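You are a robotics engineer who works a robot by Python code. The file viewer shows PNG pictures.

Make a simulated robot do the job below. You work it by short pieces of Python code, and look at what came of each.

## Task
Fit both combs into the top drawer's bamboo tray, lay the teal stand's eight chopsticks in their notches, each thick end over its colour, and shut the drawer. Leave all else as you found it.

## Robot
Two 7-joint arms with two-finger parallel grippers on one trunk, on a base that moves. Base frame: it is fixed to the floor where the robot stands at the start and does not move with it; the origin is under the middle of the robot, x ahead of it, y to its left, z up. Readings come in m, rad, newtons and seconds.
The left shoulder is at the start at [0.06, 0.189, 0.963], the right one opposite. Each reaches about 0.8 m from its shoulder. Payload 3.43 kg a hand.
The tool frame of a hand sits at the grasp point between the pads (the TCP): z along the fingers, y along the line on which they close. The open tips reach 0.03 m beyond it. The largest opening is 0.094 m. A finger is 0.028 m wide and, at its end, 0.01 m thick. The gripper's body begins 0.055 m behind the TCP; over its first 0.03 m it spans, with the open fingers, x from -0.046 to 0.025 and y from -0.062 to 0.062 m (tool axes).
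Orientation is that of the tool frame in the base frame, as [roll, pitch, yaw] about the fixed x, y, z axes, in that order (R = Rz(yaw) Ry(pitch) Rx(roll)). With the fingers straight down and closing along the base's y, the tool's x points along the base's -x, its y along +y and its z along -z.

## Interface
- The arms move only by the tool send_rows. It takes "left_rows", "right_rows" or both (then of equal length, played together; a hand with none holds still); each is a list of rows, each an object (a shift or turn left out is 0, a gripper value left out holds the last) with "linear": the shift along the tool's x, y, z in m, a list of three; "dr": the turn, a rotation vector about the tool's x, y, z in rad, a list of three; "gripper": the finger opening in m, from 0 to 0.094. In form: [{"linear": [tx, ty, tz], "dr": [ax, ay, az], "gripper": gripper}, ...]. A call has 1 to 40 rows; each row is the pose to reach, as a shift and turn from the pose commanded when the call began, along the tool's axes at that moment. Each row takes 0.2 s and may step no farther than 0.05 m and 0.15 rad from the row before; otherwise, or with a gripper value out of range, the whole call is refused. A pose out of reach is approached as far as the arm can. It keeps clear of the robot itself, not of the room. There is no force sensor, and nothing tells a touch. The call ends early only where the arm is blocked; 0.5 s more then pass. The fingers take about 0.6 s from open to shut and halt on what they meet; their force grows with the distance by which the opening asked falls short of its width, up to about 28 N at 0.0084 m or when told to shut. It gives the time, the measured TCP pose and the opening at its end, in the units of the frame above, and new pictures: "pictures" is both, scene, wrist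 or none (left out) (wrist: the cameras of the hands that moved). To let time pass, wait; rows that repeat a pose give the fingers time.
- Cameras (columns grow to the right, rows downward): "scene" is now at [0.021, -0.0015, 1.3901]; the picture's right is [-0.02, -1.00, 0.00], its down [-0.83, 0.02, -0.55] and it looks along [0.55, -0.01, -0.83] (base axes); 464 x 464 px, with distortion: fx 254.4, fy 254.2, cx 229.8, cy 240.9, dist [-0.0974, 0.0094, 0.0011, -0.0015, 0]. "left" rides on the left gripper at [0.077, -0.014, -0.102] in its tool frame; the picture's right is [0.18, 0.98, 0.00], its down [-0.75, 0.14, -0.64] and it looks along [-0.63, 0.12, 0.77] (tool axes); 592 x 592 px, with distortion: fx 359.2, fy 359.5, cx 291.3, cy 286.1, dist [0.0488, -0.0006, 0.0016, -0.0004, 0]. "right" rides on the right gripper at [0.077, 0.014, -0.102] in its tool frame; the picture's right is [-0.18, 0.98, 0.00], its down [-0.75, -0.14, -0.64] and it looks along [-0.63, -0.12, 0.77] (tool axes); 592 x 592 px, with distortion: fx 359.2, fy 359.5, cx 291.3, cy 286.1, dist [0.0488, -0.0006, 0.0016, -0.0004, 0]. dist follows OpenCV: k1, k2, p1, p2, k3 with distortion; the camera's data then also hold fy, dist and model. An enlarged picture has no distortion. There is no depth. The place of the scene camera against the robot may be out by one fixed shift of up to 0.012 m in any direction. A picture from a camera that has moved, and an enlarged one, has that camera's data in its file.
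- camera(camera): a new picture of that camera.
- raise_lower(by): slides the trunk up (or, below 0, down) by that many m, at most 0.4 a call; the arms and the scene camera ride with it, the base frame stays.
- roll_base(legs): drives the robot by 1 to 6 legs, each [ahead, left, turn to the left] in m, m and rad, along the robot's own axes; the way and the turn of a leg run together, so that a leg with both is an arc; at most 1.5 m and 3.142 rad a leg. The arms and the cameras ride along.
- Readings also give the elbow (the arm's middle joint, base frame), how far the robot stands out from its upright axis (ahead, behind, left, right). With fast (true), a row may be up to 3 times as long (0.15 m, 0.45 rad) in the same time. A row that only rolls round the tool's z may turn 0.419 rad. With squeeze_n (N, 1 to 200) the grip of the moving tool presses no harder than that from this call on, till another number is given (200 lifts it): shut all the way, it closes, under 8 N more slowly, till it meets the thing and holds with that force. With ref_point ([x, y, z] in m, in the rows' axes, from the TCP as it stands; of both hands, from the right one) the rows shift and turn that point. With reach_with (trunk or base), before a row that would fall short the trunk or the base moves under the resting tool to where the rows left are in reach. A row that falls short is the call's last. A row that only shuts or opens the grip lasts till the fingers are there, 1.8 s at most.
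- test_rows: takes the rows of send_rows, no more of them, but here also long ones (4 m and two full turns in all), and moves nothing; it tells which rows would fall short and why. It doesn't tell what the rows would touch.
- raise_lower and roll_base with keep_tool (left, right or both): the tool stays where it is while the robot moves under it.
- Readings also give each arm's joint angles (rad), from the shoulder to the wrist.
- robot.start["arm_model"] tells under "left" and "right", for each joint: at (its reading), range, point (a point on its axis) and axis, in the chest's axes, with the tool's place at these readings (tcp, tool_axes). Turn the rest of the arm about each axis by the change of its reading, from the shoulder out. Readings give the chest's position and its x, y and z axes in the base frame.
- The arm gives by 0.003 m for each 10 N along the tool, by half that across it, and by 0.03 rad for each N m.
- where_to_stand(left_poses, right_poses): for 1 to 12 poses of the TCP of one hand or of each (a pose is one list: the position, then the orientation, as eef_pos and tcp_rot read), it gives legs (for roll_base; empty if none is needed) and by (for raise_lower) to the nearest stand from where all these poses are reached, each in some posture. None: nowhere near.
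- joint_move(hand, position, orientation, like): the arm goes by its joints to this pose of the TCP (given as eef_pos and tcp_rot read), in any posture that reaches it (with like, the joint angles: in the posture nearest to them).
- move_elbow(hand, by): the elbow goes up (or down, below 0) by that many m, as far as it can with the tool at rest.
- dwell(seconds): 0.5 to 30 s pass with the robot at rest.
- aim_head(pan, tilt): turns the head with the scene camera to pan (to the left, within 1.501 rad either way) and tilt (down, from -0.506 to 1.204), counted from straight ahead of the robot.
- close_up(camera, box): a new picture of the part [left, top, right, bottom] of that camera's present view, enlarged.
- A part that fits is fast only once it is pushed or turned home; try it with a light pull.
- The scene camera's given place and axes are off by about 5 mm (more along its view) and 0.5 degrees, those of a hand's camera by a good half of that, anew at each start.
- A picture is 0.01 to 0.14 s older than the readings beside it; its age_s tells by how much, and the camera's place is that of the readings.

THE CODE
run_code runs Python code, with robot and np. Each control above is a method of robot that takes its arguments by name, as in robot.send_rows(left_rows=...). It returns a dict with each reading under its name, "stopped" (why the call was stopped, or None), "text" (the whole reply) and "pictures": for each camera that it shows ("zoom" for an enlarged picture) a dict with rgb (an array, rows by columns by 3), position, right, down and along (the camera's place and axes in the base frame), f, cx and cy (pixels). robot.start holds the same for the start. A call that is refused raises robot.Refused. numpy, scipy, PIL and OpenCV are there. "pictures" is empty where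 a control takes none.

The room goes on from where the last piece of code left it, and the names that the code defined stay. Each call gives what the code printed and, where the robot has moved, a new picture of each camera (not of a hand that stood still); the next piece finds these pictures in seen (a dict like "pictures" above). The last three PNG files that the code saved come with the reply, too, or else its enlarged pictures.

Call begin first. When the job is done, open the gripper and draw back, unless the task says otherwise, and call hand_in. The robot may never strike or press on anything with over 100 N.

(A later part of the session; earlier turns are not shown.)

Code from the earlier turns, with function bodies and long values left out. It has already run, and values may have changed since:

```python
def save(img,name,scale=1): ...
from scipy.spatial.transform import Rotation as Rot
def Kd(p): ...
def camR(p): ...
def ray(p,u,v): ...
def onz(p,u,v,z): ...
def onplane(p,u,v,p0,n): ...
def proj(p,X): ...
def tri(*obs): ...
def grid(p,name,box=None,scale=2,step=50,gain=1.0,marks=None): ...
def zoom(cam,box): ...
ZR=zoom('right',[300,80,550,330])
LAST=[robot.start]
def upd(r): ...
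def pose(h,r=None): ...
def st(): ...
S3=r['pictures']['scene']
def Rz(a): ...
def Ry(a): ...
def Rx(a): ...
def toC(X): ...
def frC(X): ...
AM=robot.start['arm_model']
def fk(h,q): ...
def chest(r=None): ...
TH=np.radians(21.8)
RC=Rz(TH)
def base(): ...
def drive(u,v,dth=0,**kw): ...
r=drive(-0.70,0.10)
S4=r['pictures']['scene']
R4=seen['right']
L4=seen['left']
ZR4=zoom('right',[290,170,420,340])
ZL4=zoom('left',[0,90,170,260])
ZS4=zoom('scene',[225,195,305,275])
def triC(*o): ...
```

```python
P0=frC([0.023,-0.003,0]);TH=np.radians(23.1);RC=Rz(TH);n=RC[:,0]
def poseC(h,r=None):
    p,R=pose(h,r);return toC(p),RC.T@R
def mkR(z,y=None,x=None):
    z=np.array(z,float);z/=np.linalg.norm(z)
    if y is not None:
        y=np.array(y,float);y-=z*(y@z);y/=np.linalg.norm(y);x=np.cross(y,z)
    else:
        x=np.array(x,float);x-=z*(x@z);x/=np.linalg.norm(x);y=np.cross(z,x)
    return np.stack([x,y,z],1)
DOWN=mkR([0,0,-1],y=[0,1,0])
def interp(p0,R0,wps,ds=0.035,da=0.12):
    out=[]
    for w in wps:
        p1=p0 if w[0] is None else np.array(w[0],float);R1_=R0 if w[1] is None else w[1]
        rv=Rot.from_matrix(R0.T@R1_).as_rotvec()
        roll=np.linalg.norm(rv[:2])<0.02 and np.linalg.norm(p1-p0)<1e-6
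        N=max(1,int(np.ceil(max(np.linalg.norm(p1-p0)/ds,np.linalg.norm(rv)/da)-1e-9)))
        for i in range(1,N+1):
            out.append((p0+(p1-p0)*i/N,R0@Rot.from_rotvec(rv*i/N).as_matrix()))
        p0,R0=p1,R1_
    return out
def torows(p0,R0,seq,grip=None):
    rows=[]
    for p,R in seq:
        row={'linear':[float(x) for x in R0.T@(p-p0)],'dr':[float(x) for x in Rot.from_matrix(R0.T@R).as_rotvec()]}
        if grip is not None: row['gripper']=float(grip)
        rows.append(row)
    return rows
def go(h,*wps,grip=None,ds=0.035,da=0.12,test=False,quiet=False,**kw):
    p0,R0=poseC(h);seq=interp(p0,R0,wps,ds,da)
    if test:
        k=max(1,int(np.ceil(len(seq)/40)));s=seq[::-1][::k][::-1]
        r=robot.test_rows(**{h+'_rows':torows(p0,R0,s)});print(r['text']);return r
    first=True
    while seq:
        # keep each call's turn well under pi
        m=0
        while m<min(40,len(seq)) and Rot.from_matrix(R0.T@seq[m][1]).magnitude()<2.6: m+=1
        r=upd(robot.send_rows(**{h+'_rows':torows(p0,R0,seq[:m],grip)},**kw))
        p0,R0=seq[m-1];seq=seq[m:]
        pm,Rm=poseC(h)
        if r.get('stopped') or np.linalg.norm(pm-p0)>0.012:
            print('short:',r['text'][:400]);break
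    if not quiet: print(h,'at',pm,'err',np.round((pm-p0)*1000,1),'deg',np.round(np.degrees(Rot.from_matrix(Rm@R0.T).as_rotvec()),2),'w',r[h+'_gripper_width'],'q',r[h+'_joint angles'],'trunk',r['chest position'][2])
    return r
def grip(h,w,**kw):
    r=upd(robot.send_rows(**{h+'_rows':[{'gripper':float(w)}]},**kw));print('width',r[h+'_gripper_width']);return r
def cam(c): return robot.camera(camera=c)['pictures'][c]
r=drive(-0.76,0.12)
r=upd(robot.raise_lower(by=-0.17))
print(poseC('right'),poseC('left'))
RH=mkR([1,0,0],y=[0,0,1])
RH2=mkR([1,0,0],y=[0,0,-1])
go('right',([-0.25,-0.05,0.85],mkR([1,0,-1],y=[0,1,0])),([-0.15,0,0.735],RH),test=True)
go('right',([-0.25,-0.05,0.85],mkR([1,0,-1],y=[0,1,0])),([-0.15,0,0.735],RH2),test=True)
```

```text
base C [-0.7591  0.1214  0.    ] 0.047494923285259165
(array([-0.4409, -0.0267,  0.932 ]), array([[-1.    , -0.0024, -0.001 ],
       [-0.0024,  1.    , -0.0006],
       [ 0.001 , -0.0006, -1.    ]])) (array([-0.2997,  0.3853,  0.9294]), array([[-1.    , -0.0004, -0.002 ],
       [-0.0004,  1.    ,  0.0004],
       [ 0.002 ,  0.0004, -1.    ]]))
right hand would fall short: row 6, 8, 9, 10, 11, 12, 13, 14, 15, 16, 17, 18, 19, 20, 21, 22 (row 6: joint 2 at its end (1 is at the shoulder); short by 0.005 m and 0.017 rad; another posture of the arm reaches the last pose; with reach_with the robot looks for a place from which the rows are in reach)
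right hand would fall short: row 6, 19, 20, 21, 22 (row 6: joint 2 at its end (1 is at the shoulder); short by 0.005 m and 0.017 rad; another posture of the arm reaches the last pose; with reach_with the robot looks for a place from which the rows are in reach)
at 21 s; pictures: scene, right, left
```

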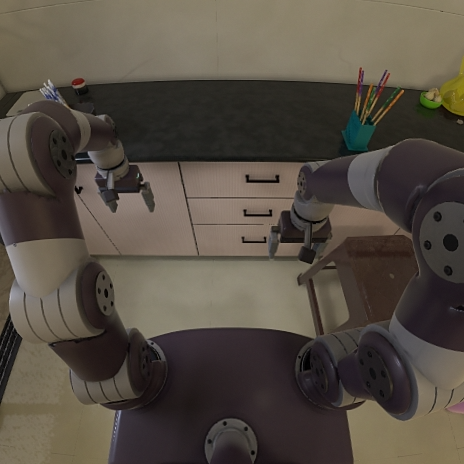

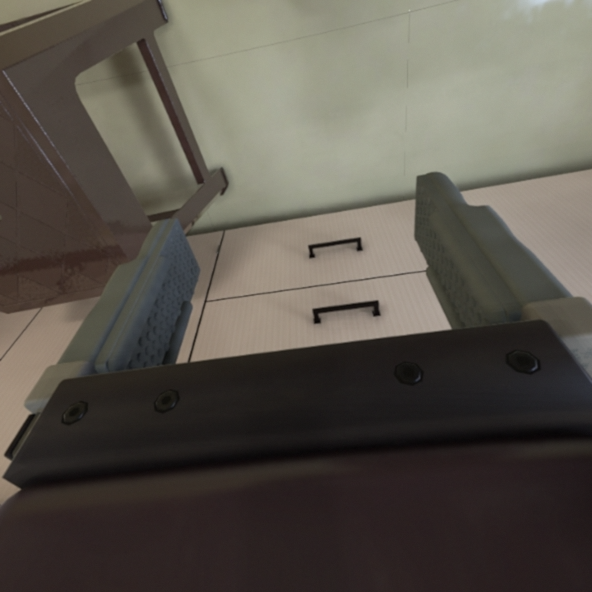

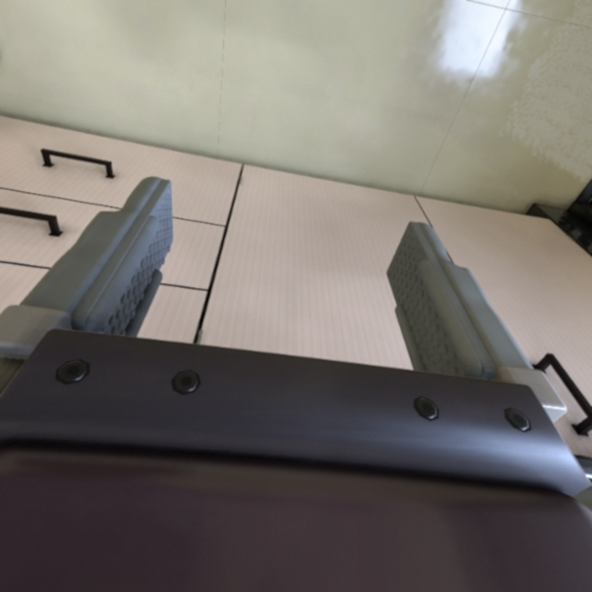

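```python
from scipy.optimize import least_squares
def chestC():
    c,Rc=chest();return toC(c),RC.T@Rc
def ik(h,p,R,ch=None,q0=None,w=0.002):
    c,Rc=ch if ch is not None else chestC()
    pl=Rc.T@(np.array(p)-c);Rl=Rc.T@R
    rg=np.array(AM[h]['range']);lo=rg[:,0]+0.02;hi=rg[:,1]-0.02
    q=np.clip(np.array(q0 if q0 is not None else LAST[0][h+'_joint angles'],float),lo,hi)
    mid=(lo+hi)/2;half=(hi-lo)/2
    for it in range(60):
        t,Rt,pts,axs=fk(h,q)
        e=np.r_[pl-t,0.3*Rot.from_matrix(Rl@Rt.T).as_rotvec()]
        J=np.vstack([np.cross(axs,t-pts).T,0.3*axs.T])
        free=np.ones(7,bool)
        for _ in range(3):
            Jf=J*free
            Jp=Jf.T@np.linalg.inv(Jf@Jf.T+1e-4*np.eye(6))
            g=-0.15*((q-mid)/half)**5*free
            dq=Jp@e+(np.eye(7)-Jp@Jf)@g*(it<45)
            bad=((q<=lo+1e-9)&(dq<0))|((q>=hi-1e-9)&(dq>0))
            if not (bad&free).any():break
            free&=~bad
        dq*=min(1,0.3/max(1e-9,np.abs(dq).max()))
        q=np.clip(q+dq,lo,hi)
        if np.linalg.norm(e)<2e-4 and np.abs(dq).max()<0.01:break
    return q,np.linalg.norm(e),np.min(np.minimum(q-rg[:,0],rg[:,1]-q))
def CH(u,v,z,dth=0): return np.array([u,v,z]),Rz(dth)
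print(chestC())
for zc in [0.99,0.9,0.8]:
  for u in [-0.15,-0.035,-0.25,-0.35]:
    for nm,R in [('RH',RH),('RH2',RH2)]:
        q,e,m=ik('right',[u,0,0.735],R,CH(-0.76,0.12,zc),q0=[0,0.8,0.5,1.3,0,-0.8,1.5 if nm=='RH' else -1.5]);print(zc,u,nm,np.round(q,2),round(e,4),round(m,2))
```

```text
(array([-0.7592,  0.1184,  0.9927]), array([[ 1.    , -0.0024,  0.0012],
       [ 0.0024,  1.    ,  0.0003],
       [-0.0012, -0.0003,  1.    ]]))
0.99 -0.15 RH [-0.2   1.06  0.73  1.23  0.2  -1.45  1.55] 0.0 0.55
0.99 -0.15 RH2 [-0.2   1.06  0.73  1.23  0.2  -1.45 -1.59] 0.0 0.55
0.99 -0.035 RH [-0.15  1.37  0.42  0.83  0.17 -1.06  1.49] 0.0 0.8
0.99 -0.035 RH2 [-0.15  1.37  0.42  0.83  0.17 -1.06 -1.65] 0.0 0.8
0.99 -0.25 RH [-0.27  0.91  0.96  1.44  0.28 -1.73  1.62] 0.0 0.27
0.99 -0.25 RH2 [-0.27  0.91  0.96  1.44  0.28 -1.73 -1.52] 0.0 0.27
0.99 -0.35 RH [-0.44  0.75  1.33  1.44  0.47 -1.91  1.74] 0.0001 0.1
0.99 -0.35 RH2 [-0.44  0.76  1.32  1.45  0.47 -1.92 -1.4 ] 0.0001 0.09
0.9 -0.15 RH [-0.2   0.75  0.74  1.46  0.2  -1.39  1.53] 0.0002 0.62
0.9 -0.15 RH2 [-0.2   0.75  0.74  1.47  0.2  -1.39 -1.61] 0.0002 0.62
0.9 -0.035 RH [-0.15  1.05  0.49  1.06  0.17 -1.04  1.48] 0.0 0.94
0.9 -0.035 RH2 [-0.15  1.05  0.49  1.06  0.17 -1.04 -1.66] 0.0 0.94
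0.9 -0.25 RH [-0.27  0.57  0.96  1.71  0.27 -1.66  1.6 ] 0.0 0.35
0.9 -0.25 RH2 [-0.27  0.57  0.95  1.71  0.28 -1.66 -1.55] 0.0 0.35
0.9 -0.35 RH [-0.44  0.37  1.28  1.81  0.46 -1.85  1.71] 0.0001 0.15
0.9 -0.35 RH2 [-0.44  0.38  1.26  1.83  0.46 -1.86 -1.43] 0.0001 0.14
0.8 -0.15 RH [-0.2   0.45  0.69  1.65  0.21 -1.23  1.5 ] 0.0 0.77
0.8 -0.15 RH2 [-0.2   0.45  0.69  1.65  0.21 -1.23 -1.64] 0.0 0.77
0.8 -0.035 RH [-0.15  0.79  0.47  1.23  0.19 -0.93  1.46] 0.0 0.92
0.8 -0.035 RH2 [-0.15  0.79  0.47  1.23  0.19 -0.93 -1.68] 0.0 0.92
0.8 -0.25 RH [-0.27  0.23  0.85  1.96  0.28 -1.47  1.54] 0.0 0.54
0.8 -0.25 RH2 [-0.27  0.23  0.84  1.96  0.28 -1.47 -1.6 ] 0.0 0.54
0.8 -0.35 RH [-0.44  0.05  1.01  2.22  0.45 -1.69  1.63] 0.0001 0.32
0.8 -0.35 RH2 [-0.44  0.05  1.    2.22  0.45 -1.69 -1.51] 0.0001 0.32
at 21 s; pictures: none, as the robot has not moved
```

```python
def jm(h,p,R,q0=None,like=None):
    if like is None:
        like,e,m=ik(h,p,R,q0=q0);print('ik',np.round(like,2),round(e,4),round(m,2))
    r=upd(robot.joint_move(hand=h,position=[float(x) for x in frC(p)],orientation=[float(x) for x in Rot.from_matrix(RC@R).as_euler('xyz')],like=[float(x) for x in like]))
    pm,Rm=poseC(h);print(h,'at',pm,'deg',np.round(np.degrees(Rot.from_matrix(Rm@R.T).as_rotvec()),2),r[h+'_joint angles'],'trunk',r['chest position'][2]);return r
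jm('right',[-0.25,0,0.76],RH,q0=[0,0.8,0.5,1.3,0,-0.8,1.5])
go('right',([-0.11,0,0.735],RH),grip=0.05)
```

```text
ik [-0.28  0.82  0.97  1.51  0.28 -1.72  1.62] 0.0 0.28
right at [-0.2489  0.0003  0.7603] deg [-0.    0.01  0.17] [-0.274, 0.787, 1.03, 1.47, 0.278, -1.712, 1.611] trunk 0.9927
right at [-0.1094 -0.0022  0.7342] err [ 0.6 -2.2 -0.8] deg [-0.11  0.01  0.06] w 0.0497 q [-0.171, 1.112, 0.726, 1.047, 0.176, -1.319, 1.525] trunk 0.993
at 27 s; pictures: scene, right
```

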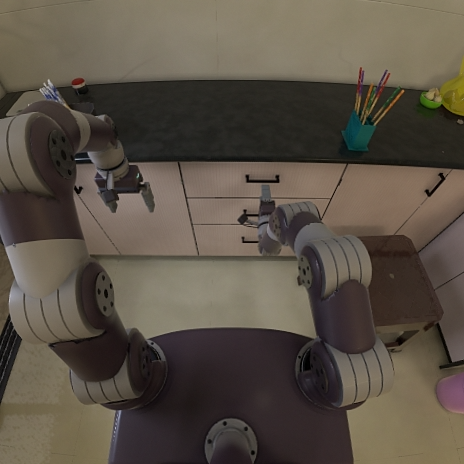

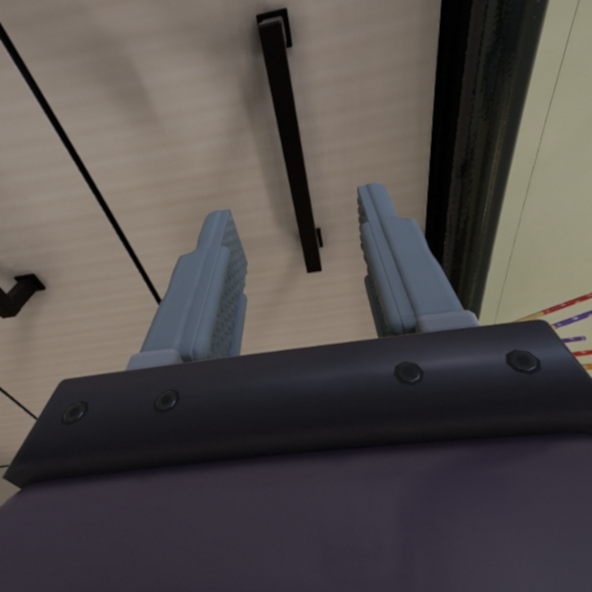

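```python
R5=seen['right']
def onu(p,u,v,U): return toC(onplane(p,u,v,frC([U,0,0]),n))
def onzC(p,u,v,z): return toC(onz(p,u,v,z))
def projC(p,X): return proj(p,frC(np.atleast_2d(X)))
print('L base',triC((R5,274,29),(ZR4,416,496),(ZL4,166,477)), onu(R5,274,29,0))
print('L corner',triC((R5,271,25),(ZR4,424,455),(ZL4,162,413)))
print('R corner',triC((R5,314,271),(ZR4,174,487)), onu(R5,314,271,-0.035))
```

```text
L base (array([-0.0024,  0.0602,  0.7372]), array([0.001 , 0.0014, 0.0012])) [0.     0.0597 0.738 ]
L corner (array([-0.0323,  0.0649,  0.7376]), array([0.0018, 0.0005, 0.0021]))
R corner (array([-0.036 , -0.0602,  0.738 ]), array([0.0011, 0.0011])) [-0.035  -0.0598  0.7385]
at 27 s; pictures: none, as the robot has not moved
```

```python
go('right',([-0.042,0.002,0.738],RH),ds=0.02)
grip('right',0)
p,R=poseC('right')
go('right',(p+[-0.10,0,0],R),ds=0.015)
go('right',(p+[-0.20,0,0],R),ds=0.015)
```

```text
right at [-0.0441  0.001   0.7383] err [-2.1 -1.   0.3] deg [-0.11  0.13 -0.4 ] w 0.0497 q [-0.159, 1.297, 0.532, 0.827, 0.19, -1.094, 1.482] trunk 0.993
width 0.01
right at [-0.1446  0.0025  0.7349] err [-1.1  0.1 -0.5] deg [-0.   -0.11  0.06] w 0.01 q [-0.206, 1.025, 0.822, 1.141, 0.218, -1.417, 1.538] trunk 0.9933
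right at [-0.2425  0.0021  0.736 ] err [ 1.  -0.3  0.6] deg [-0.12 -0.17 -0.06] w 0.01 q [-0.286, 0.894, 0.981, 1.408, 0.3, -1.703, 1.613] trunk 0.9915
at 32 s; pictures: scene, right
```

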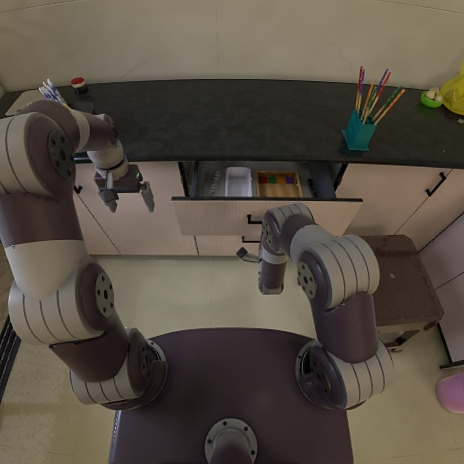

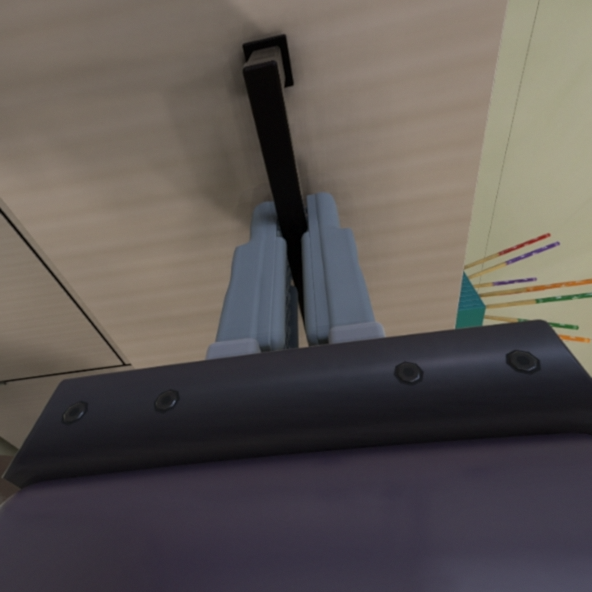

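```python
r=upd(robot.roll_base(legs=[[-0.12,0,0]],keep_tool='right'));print(poseC('right')[0],r['right_gripper_width'],chestC()[0])
p,R=poseC('right')
go('right',(p+[-0.08,0,0],R),ds=0.012)
go('right',(p+[-0.12,0,0],R),ds=0.01)
z=zoom('scene',[160,140,380,260])
```

```text
[-0.242   0.0019  0.7352] 0.01 [-0.878   0.1192  0.9898]
right at [-0.3222  0.0029  0.7349] err [-0.1  1.  -0.3] deg [-0.06  0.34  0.  ] w 0.01 q [-0.248, 0.935, 0.913, 1.311, 0.251, -1.583, 1.576] trunk 0.9898
right at [-0.362   0.0031  0.7348] err [ 0.1  1.3 -0.4] deg [-0.06 -0.06 -0.  ] w 0.01 q [-0.286, 0.89, 0.995, 1.386, 0.291, -1.695, 1.609] trunk 0.9903
at 38 s; pictures: scene, right, left, 037_zoom.png
```

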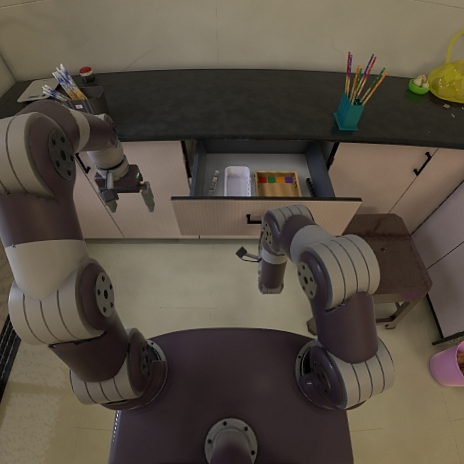

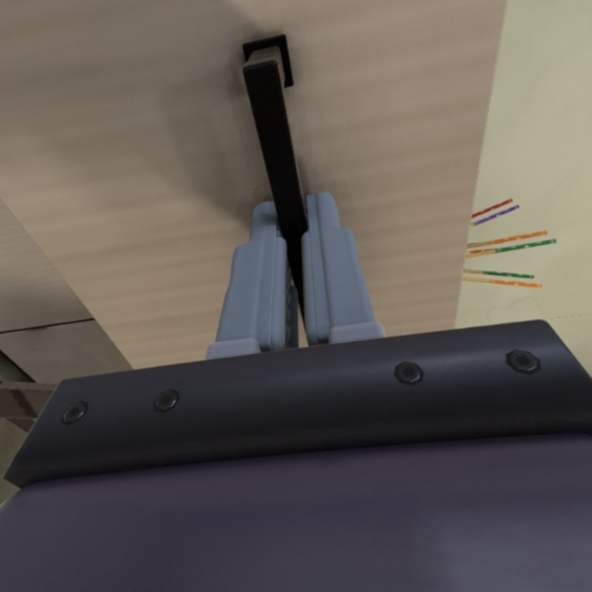

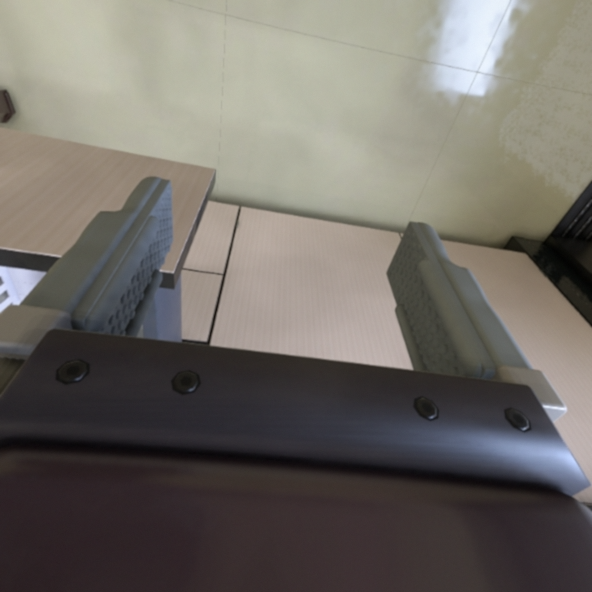

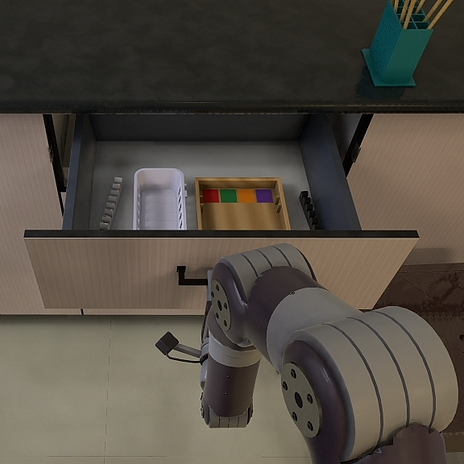

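```python
for zz in [0.66,0.70]:
    print(zz,onzC(z,195,178,zz),onzC(z,278,178,zz),'back wall floor',onzC(z,200,141,zz))
print('front top',onzC(z,25,237,0.83),onzC(z,418,237,0.83),onu(z,25,237,-0.32),onu(z,418,237,-0.32),onu(z,25,231,-0.302))
print('counter edge',onzC(z,200,100,0.87),onu(z,200,113,-0.02))
```

```text
0.66 [-0.0146  0.0073  0.66  ] [-0.0148 -0.17    0.66  ] back wall floor [ 0.1063 -0.0107  0.66  ]
0.7 [-0.0592  0.0132  0.7   ] [-0.0594 -0.1548  0.7   ] back wall floor [ 0.0553 -0.0039  0.7   ]
front top [-0.3334  0.2982  0.83  ] [-0.3341 -0.2996  0.83  ] [-0.32    0.3027  0.815 ] [-0.32   -0.3108  0.8142] [-0.302   0.3061  0.809 ]
counter edge [-0.0515  0.0186  0.87  ] [-0.02    0.0121  0.8217]
at 38 s; pictures: none, as the robot has not moved
```

```python
r=upd(robot.roll_base(legs=[[-0.08,0,0]],keep_tool='right'));print(poseC('right')[0],r['right_gripper_width'],chestC()[0])
p0_,R=poseC('right')
for i in range(1,11):
    pb,_=poseC('right')
    r=upd(robot.send_rows(right_rows=[{'linear':[0,0,-0.005]},{'linear':[0,0,-0.01]}],pictures='wrist'))
    pa,_=poseC('right')
    img=r['pictures']['right']['rgb'];dark=(img[20:110,225:310].max(2)<45);ys,xs=np.nonzero(dark)
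    print(i,pa,round(pa[0]-pb[0],4),r['right_gripper_width'],ys.mean().round(1),xs.mean().round(1))
    if i==1: y0=ys.mean()
    if pa[0]-pb[0]>-0.0075 or abs(ys.mean()-y0)>2.0: break
```

```text
[-0.3619  0.0031  0.7348] 0.01 [-0.9592  0.1195  0.9922]
1 [-0.3721  0.0034  0.7348] -0.0102 0.01 53.9 41.4
2 [-0.3817  0.0026  0.735 ] -0.0096 0.01 53.9 41.4
3 [-0.3914  0.0027  0.7355] -0.0097 0.01 53.9 41.4
4 [-0.4004  0.0036  0.7358] -0.009 0.01 53.3 41.5
5 [-0.4121  0.0025  0.7359] -0.0118 0.01 54.1 41.5
6 [-0.421   0.002   0.7355] -0.0088 0.01 53.9 41.5
7 [-0.4306  0.0025  0.7351] -0.0097 0.01 53.2 41.4
8 [-0.4427  0.003   0.7345] -0.0121 0.01 53.4 41.4
9 [-0.4515  0.0026  0.7352] -0.0088 0.01 53.6 41.4
10 [-0.46    0.0017  0.7346] -0.0085 0.01 53.4 41.5
at 48 s; pictures: scene, right, left
```

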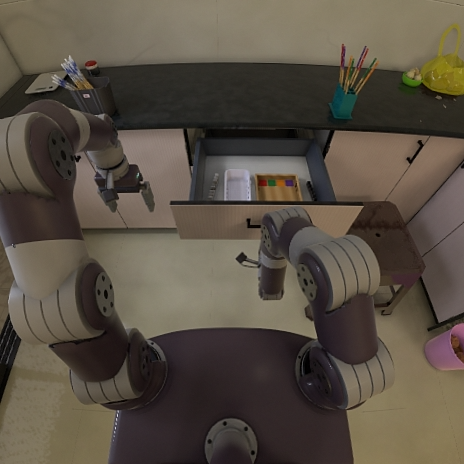

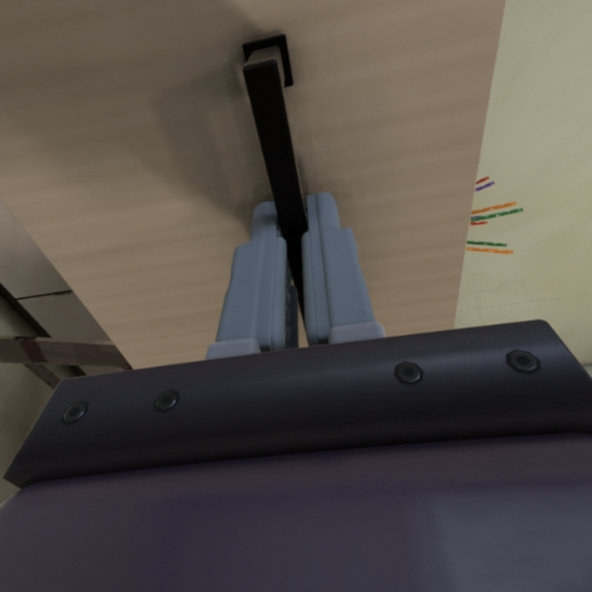

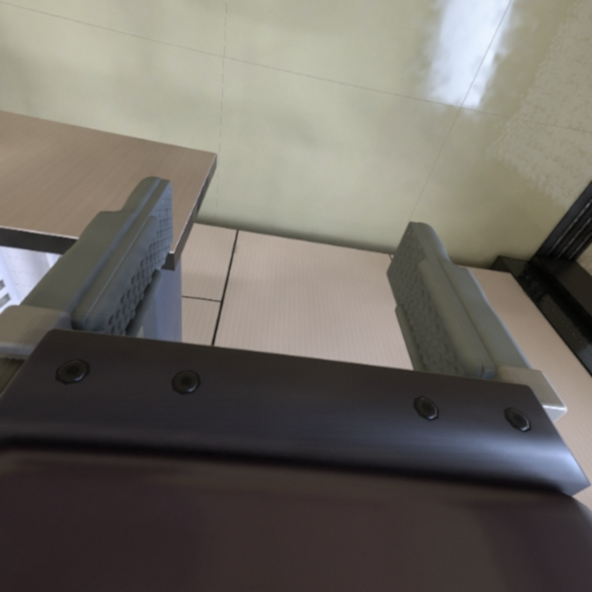

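```python
grip('right',0.05)
r=upd(robot.roll_base(legs=[[-0.10,0,0]]));print(poseC('right')[0])
r=upd(robot.raise_lower(by=0.16));print(poseC('right')[0],poseC('left')[0],chestC()[0])
c=chestC()[0]
jm('right',[c[0]+0.36,c[1]-0.25,1.0],DOWN,q0=[0,0.2,0.3,2,0,0.7,0])
```

```text
width 0.0497
[-0.5601  0.0027  0.7347]
[-0.5592  0.0038  0.8937] [-0.5979  0.3834  1.0887] [-1.0568  0.1201  1.1504]
ik [ 0.2   0.2   0.35  2.08  0.    0.51 -0.2 ] 0.0001 0.45
right at [-0.695  -0.1313  0.9989] deg [ 0.32  0.17 -0.09] [0.197, 0.166, 0.403, 2.044, 0.005, 0.531, -0.204] trunk 1.1501
at 56 s; pictures: scene, right, left
```

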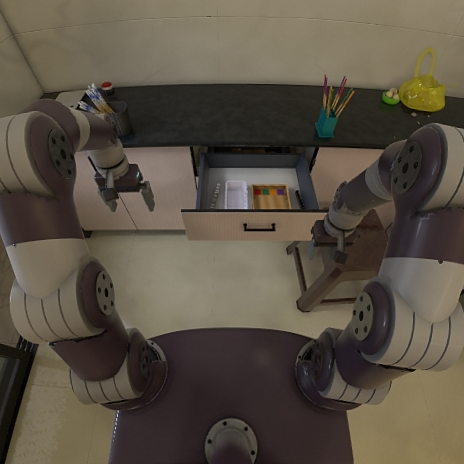

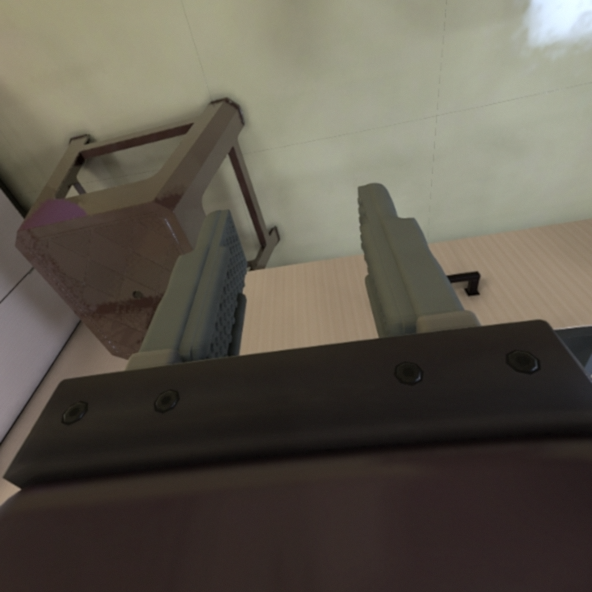

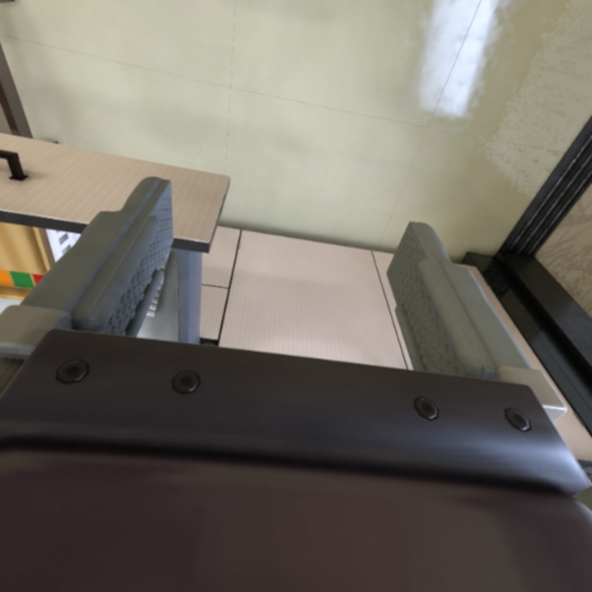

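```python
s=seen['scene'];print('stool near foot',onzC(s,302,308,0),onzC(s,289,249,0))
r=drive(-0.72,0.06)
print(poseC('right')[0],poseC('left')[0],r['stands out'])
go('right',([-0.38,-0.36,1.05],DOWN),grip=0.094)
r=upd(robot.aim_head(pan=-0.05,tilt=1.1));S6=r['pictures']['scene']
print(projC(S6,[[-0.42,0.28,0.82],[0,-0.28,0.82]]))
```

```text
stool near foot [-0.5364 -0.3441  0.    ] [-0.0973 -0.3146  0.    ]
base C [-0.7271  0.056   0.    ] -0.18168819476707032
[-0.368  -0.1935  1.0021] [-0.2681  0.321   1.0904] [0.503, 0.246, 0.328, 0.296]
right at [-0.3741 -0.3623  1.0469] err [ 5.9 -2.3 -3.1] deg [0.15 0.11 0.02] w 0.0942 q [0.661, 0.264, 0.284, 1.812, 0.0, 0.784, -0.667] trunk 1.1501
[[152.3788 268.9804]
 [302.7057 162.8744]]
at 61 s; pictures: scene, right, left
```

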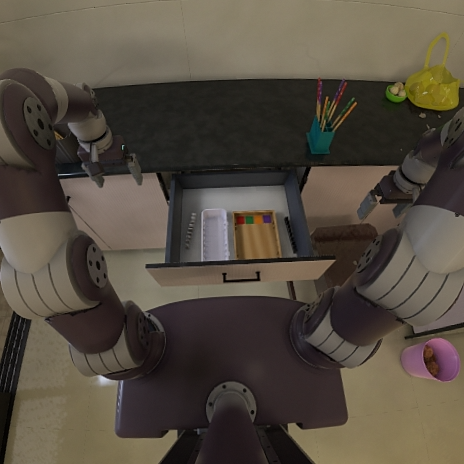

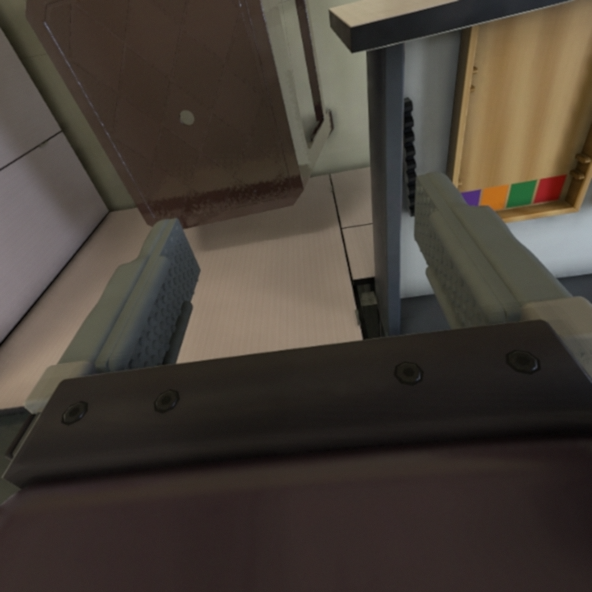

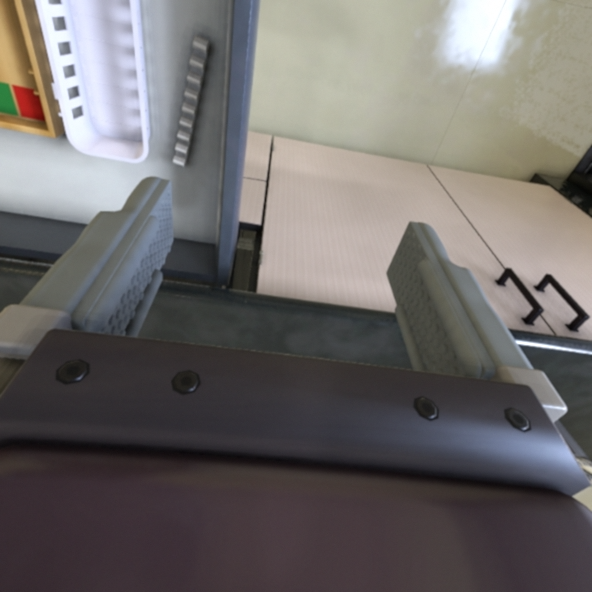

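```python
ZS6=zoom('scene',[175,175,315,285]);grid(ZS6,'a.png',gain=1.3)
Rv=Ry(np.radians(15))@DOWN
print(Rv[:,2])
go('right',([-0.28,-0.09,0.92],Rv))
R6=cam('right');grid(R6,'b.png',scale=1.6,gain=1.2)
```

```text
[-0.2588  0.     -0.9659]
right at [-0.2819 -0.0878  0.9224] err [-1.9  2.2  2.4] deg [-0.03 -0.05  0.03] w 0.0942 q [-0.108, 0.702, 0.326, 1.508, 0.033, 0.866, 0.08] trunk 1.1509
at 64 s; pictures: scene, right, a.png, b.png
```

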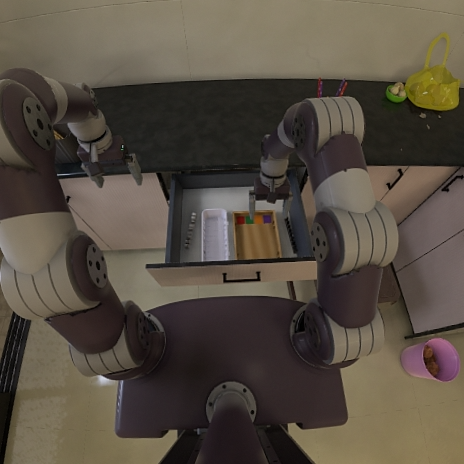

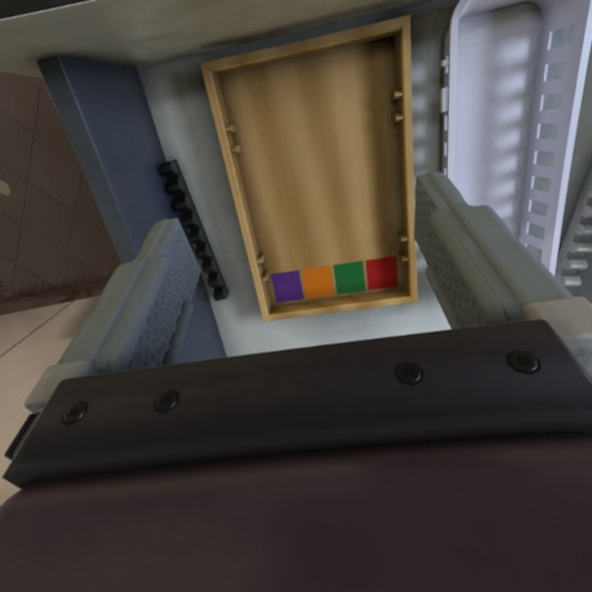

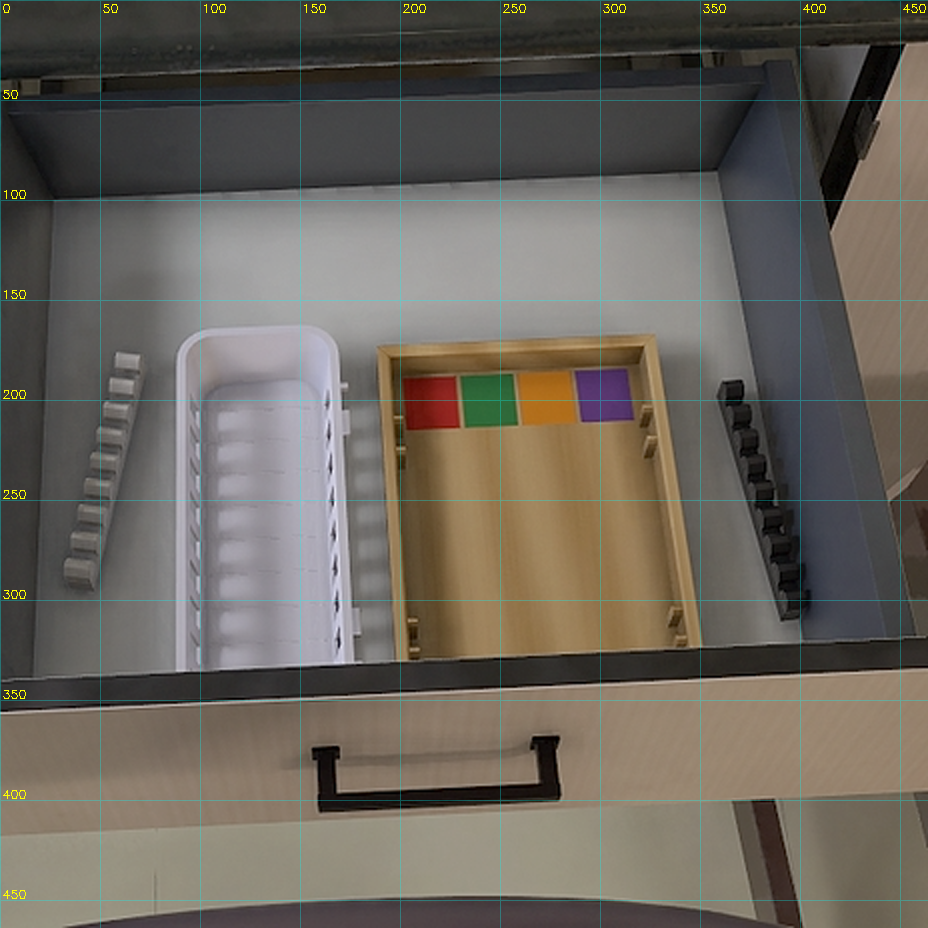

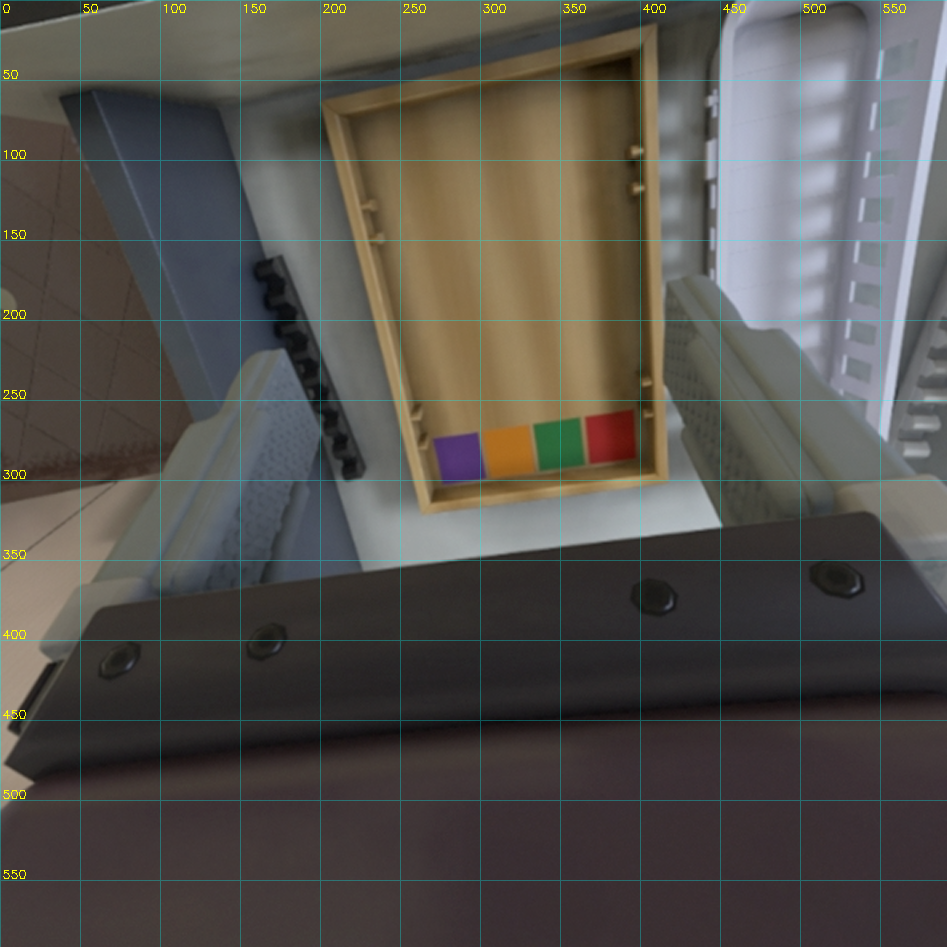

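```python
Z6a=zoom('right',[190,10,430,330]);Z6b=zoom('right',[120,140,300,320])
grid(Z6a,'a.png',scale=1.7,gain=1.2);grid(Z6b,'b.png',scale=1.7,gain=1.6)
print(Z6a['rgb'].shape)
```

```text
(592, 592, 3)
at 64 s; pictures: a.png, b.png
```

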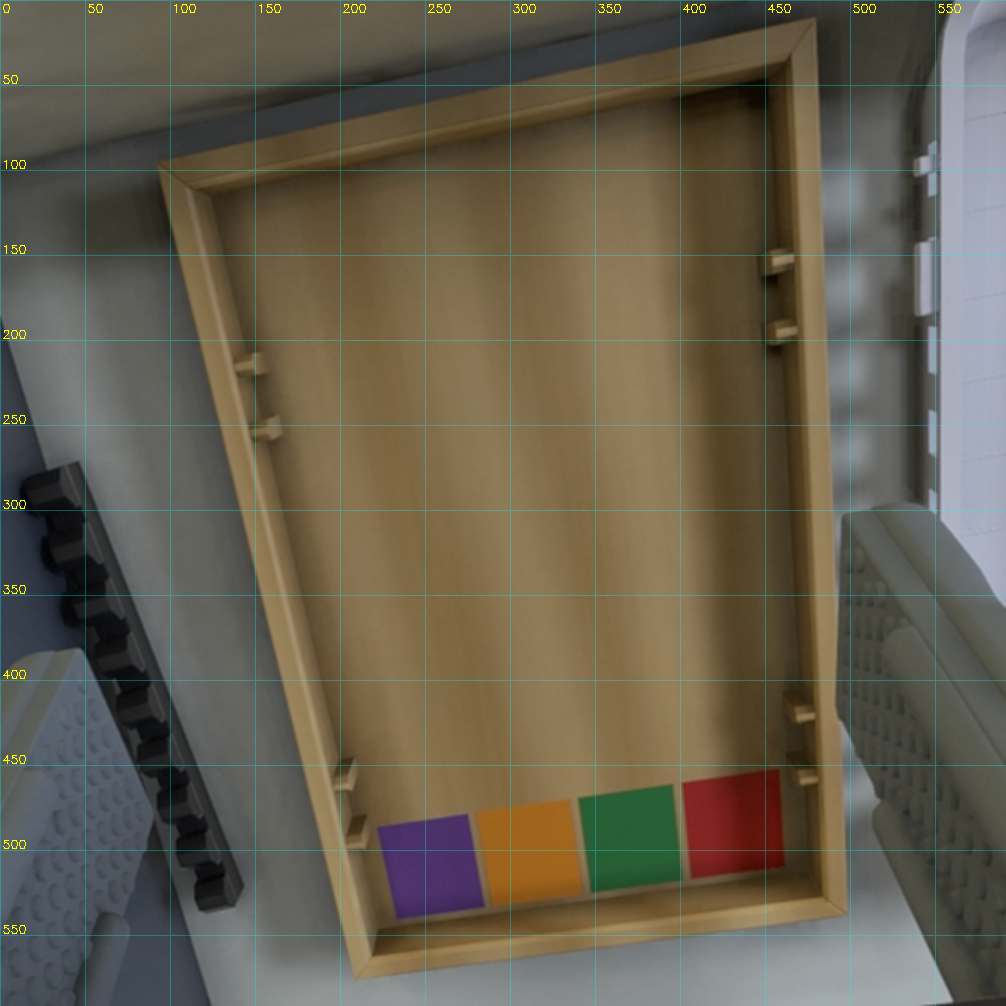

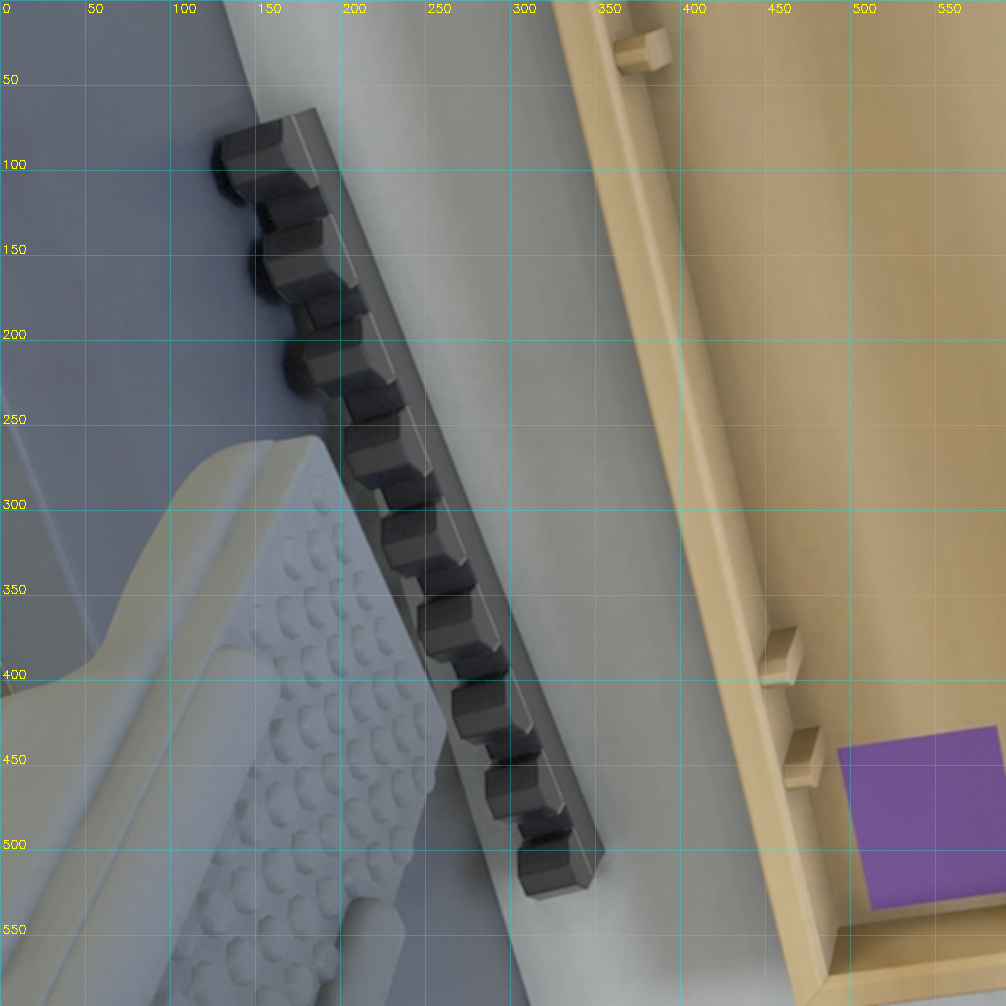

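```python
def snap(h,box=None):
    r=robot.camera(camera=h) if box is None else robot.close_up(camera=h,box=[int(round(b)) for b in box])
    p=dict(r['pictures'][h if box is None else 'zoom'])
    if h!='scene': p['tool']=pose(h);p['hand']=h
    return p
def zoomat(h,full,X,pad=15,minw=100):
    uv=projC(full,X);lo=uv.min(0)-pad;hi=uv.max(0)+pad;c=(lo+hi)/2;w=max(minw,(hi-lo).max())/2
    W=full['rgb'].shape[0];w=min(w,W/2-1)
    c=np.clip(c,w,W-w)
    return snap(h,[c[0]-w,c[1]-w,c[0]+w,c[1]+w])
print('patch',triC((Z6a,222,487),(ZS6,316,211)),triC((Z6a,461,509),(ZS6,202,189)))
print('tray near corners',onzC(Z6a,93,95,0.70),onzC(Z6a,480,11,0.70))
print('tray far corners',triC((Z6a,210,577),(ZS6,327,167)),triC((Z6a,499,538),(ZS6,188,173)))
print('black far',triC((Z6b,330,520),(ZS6,366,191)),'near',triC((Z6b,150,90),(ZS6,397,600/2)))
```

```text
patch (array([-0.1602, -0.1546,  0.6263]), array([0.0036, 0.0036])) (array([-0.1452, -0.0062,  0.6731]), array([0.0023, 0.0023]))
tray near corners [-0.3811 -0.1554  0.7   ] [-0.3803  0.0098  0.7   ]
tray far corners (array([-0.0895, -0.179 ,  0.6215]), array([0.0042, 0.0042])) (array([-0.1332,  0.0107,  0.6924]), array([0.0018, 0.0018]))
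black far (array([-0.1317, -0.2276,  0.6203]), array([0.0034, 0.0034])) near (array([-0.3062, -0.2332,  0.65  ]), array([0.0021, 0.0021]))
at 64 s; pictures: none, as the robot has not moved
```

```python
def look(yaw,tilt=0,side=0):
    # yaw about z (deg), tilt back (deg) in the hand's own plane, side roll
    return Rz(np.radians(yaw))@Rx(np.radians(side))@Ry(np.radians(tilt))@DOWN
PATCH=np.array([[-0.16,-0.15,0.66],[-0.16,0,0.66],[-0.12,-0.15,0.66],[-0.12,0,0.66]])
VR=[]
def view(h,p,R,store,box=PATCH):
    go(h,(p,R),quiet=True);upd(robot.dwell(seconds=0.5))
    f=snap(h);z=zoomat(h,f,box,pad=25);store.append((f,z));print(poseC(h)[0],LAST[0][h+'_joint angles'])
for p,R in [([-0.22,-0.08,0.90],look(0,5)),([-0.26,-0.19,0.90],look(0,10)),([-0.22,-0.20,0.90],look(60,5)),([-0.16,-0.16,0.92],look(100,0)),([-0.24,-0.0,0.90],look(-30,5)),([-0.17,0.0,0.90],look(-90,0))]:
    view('right',p,R,VR)
save(np.vstack([np.hstack([v[0]['rgb'] for v in VR[:3]]),np.hstack([v[0]['rgb'] for v in VR[3:]])]),'a.png')
```

```text
[-0.2185 -0.0803  0.8985] [-0.117, 0.819, 0.305, 1.358, 0.009, 0.745, 0.11]
[-0.2614 -0.1925  0.8975] [0.129, 0.749, 0.351, 1.461, -0.031, 0.752, -0.105]
[-0.218  -0.1991  0.902 ] [0.105, 0.771, 0.33, 1.403, -0.127, 0.668, -1.058]
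[-0.1622 -0.1591  0.9187] [0.047, 0.902, 0.222, 1.203, -0.003, 0.817, -1.792]
[-0.2385  0.003   0.9007] [-0.281, 0.778, 0.333, 1.393, 0.099, 0.691, 0.724]
[-0.1711 -0.0024  0.8983] [-0.262, 0.969, 0.22, 1.141, 0.002, 0.808, 1.824]
at 79 s; pictures: scene, right, a.png
```

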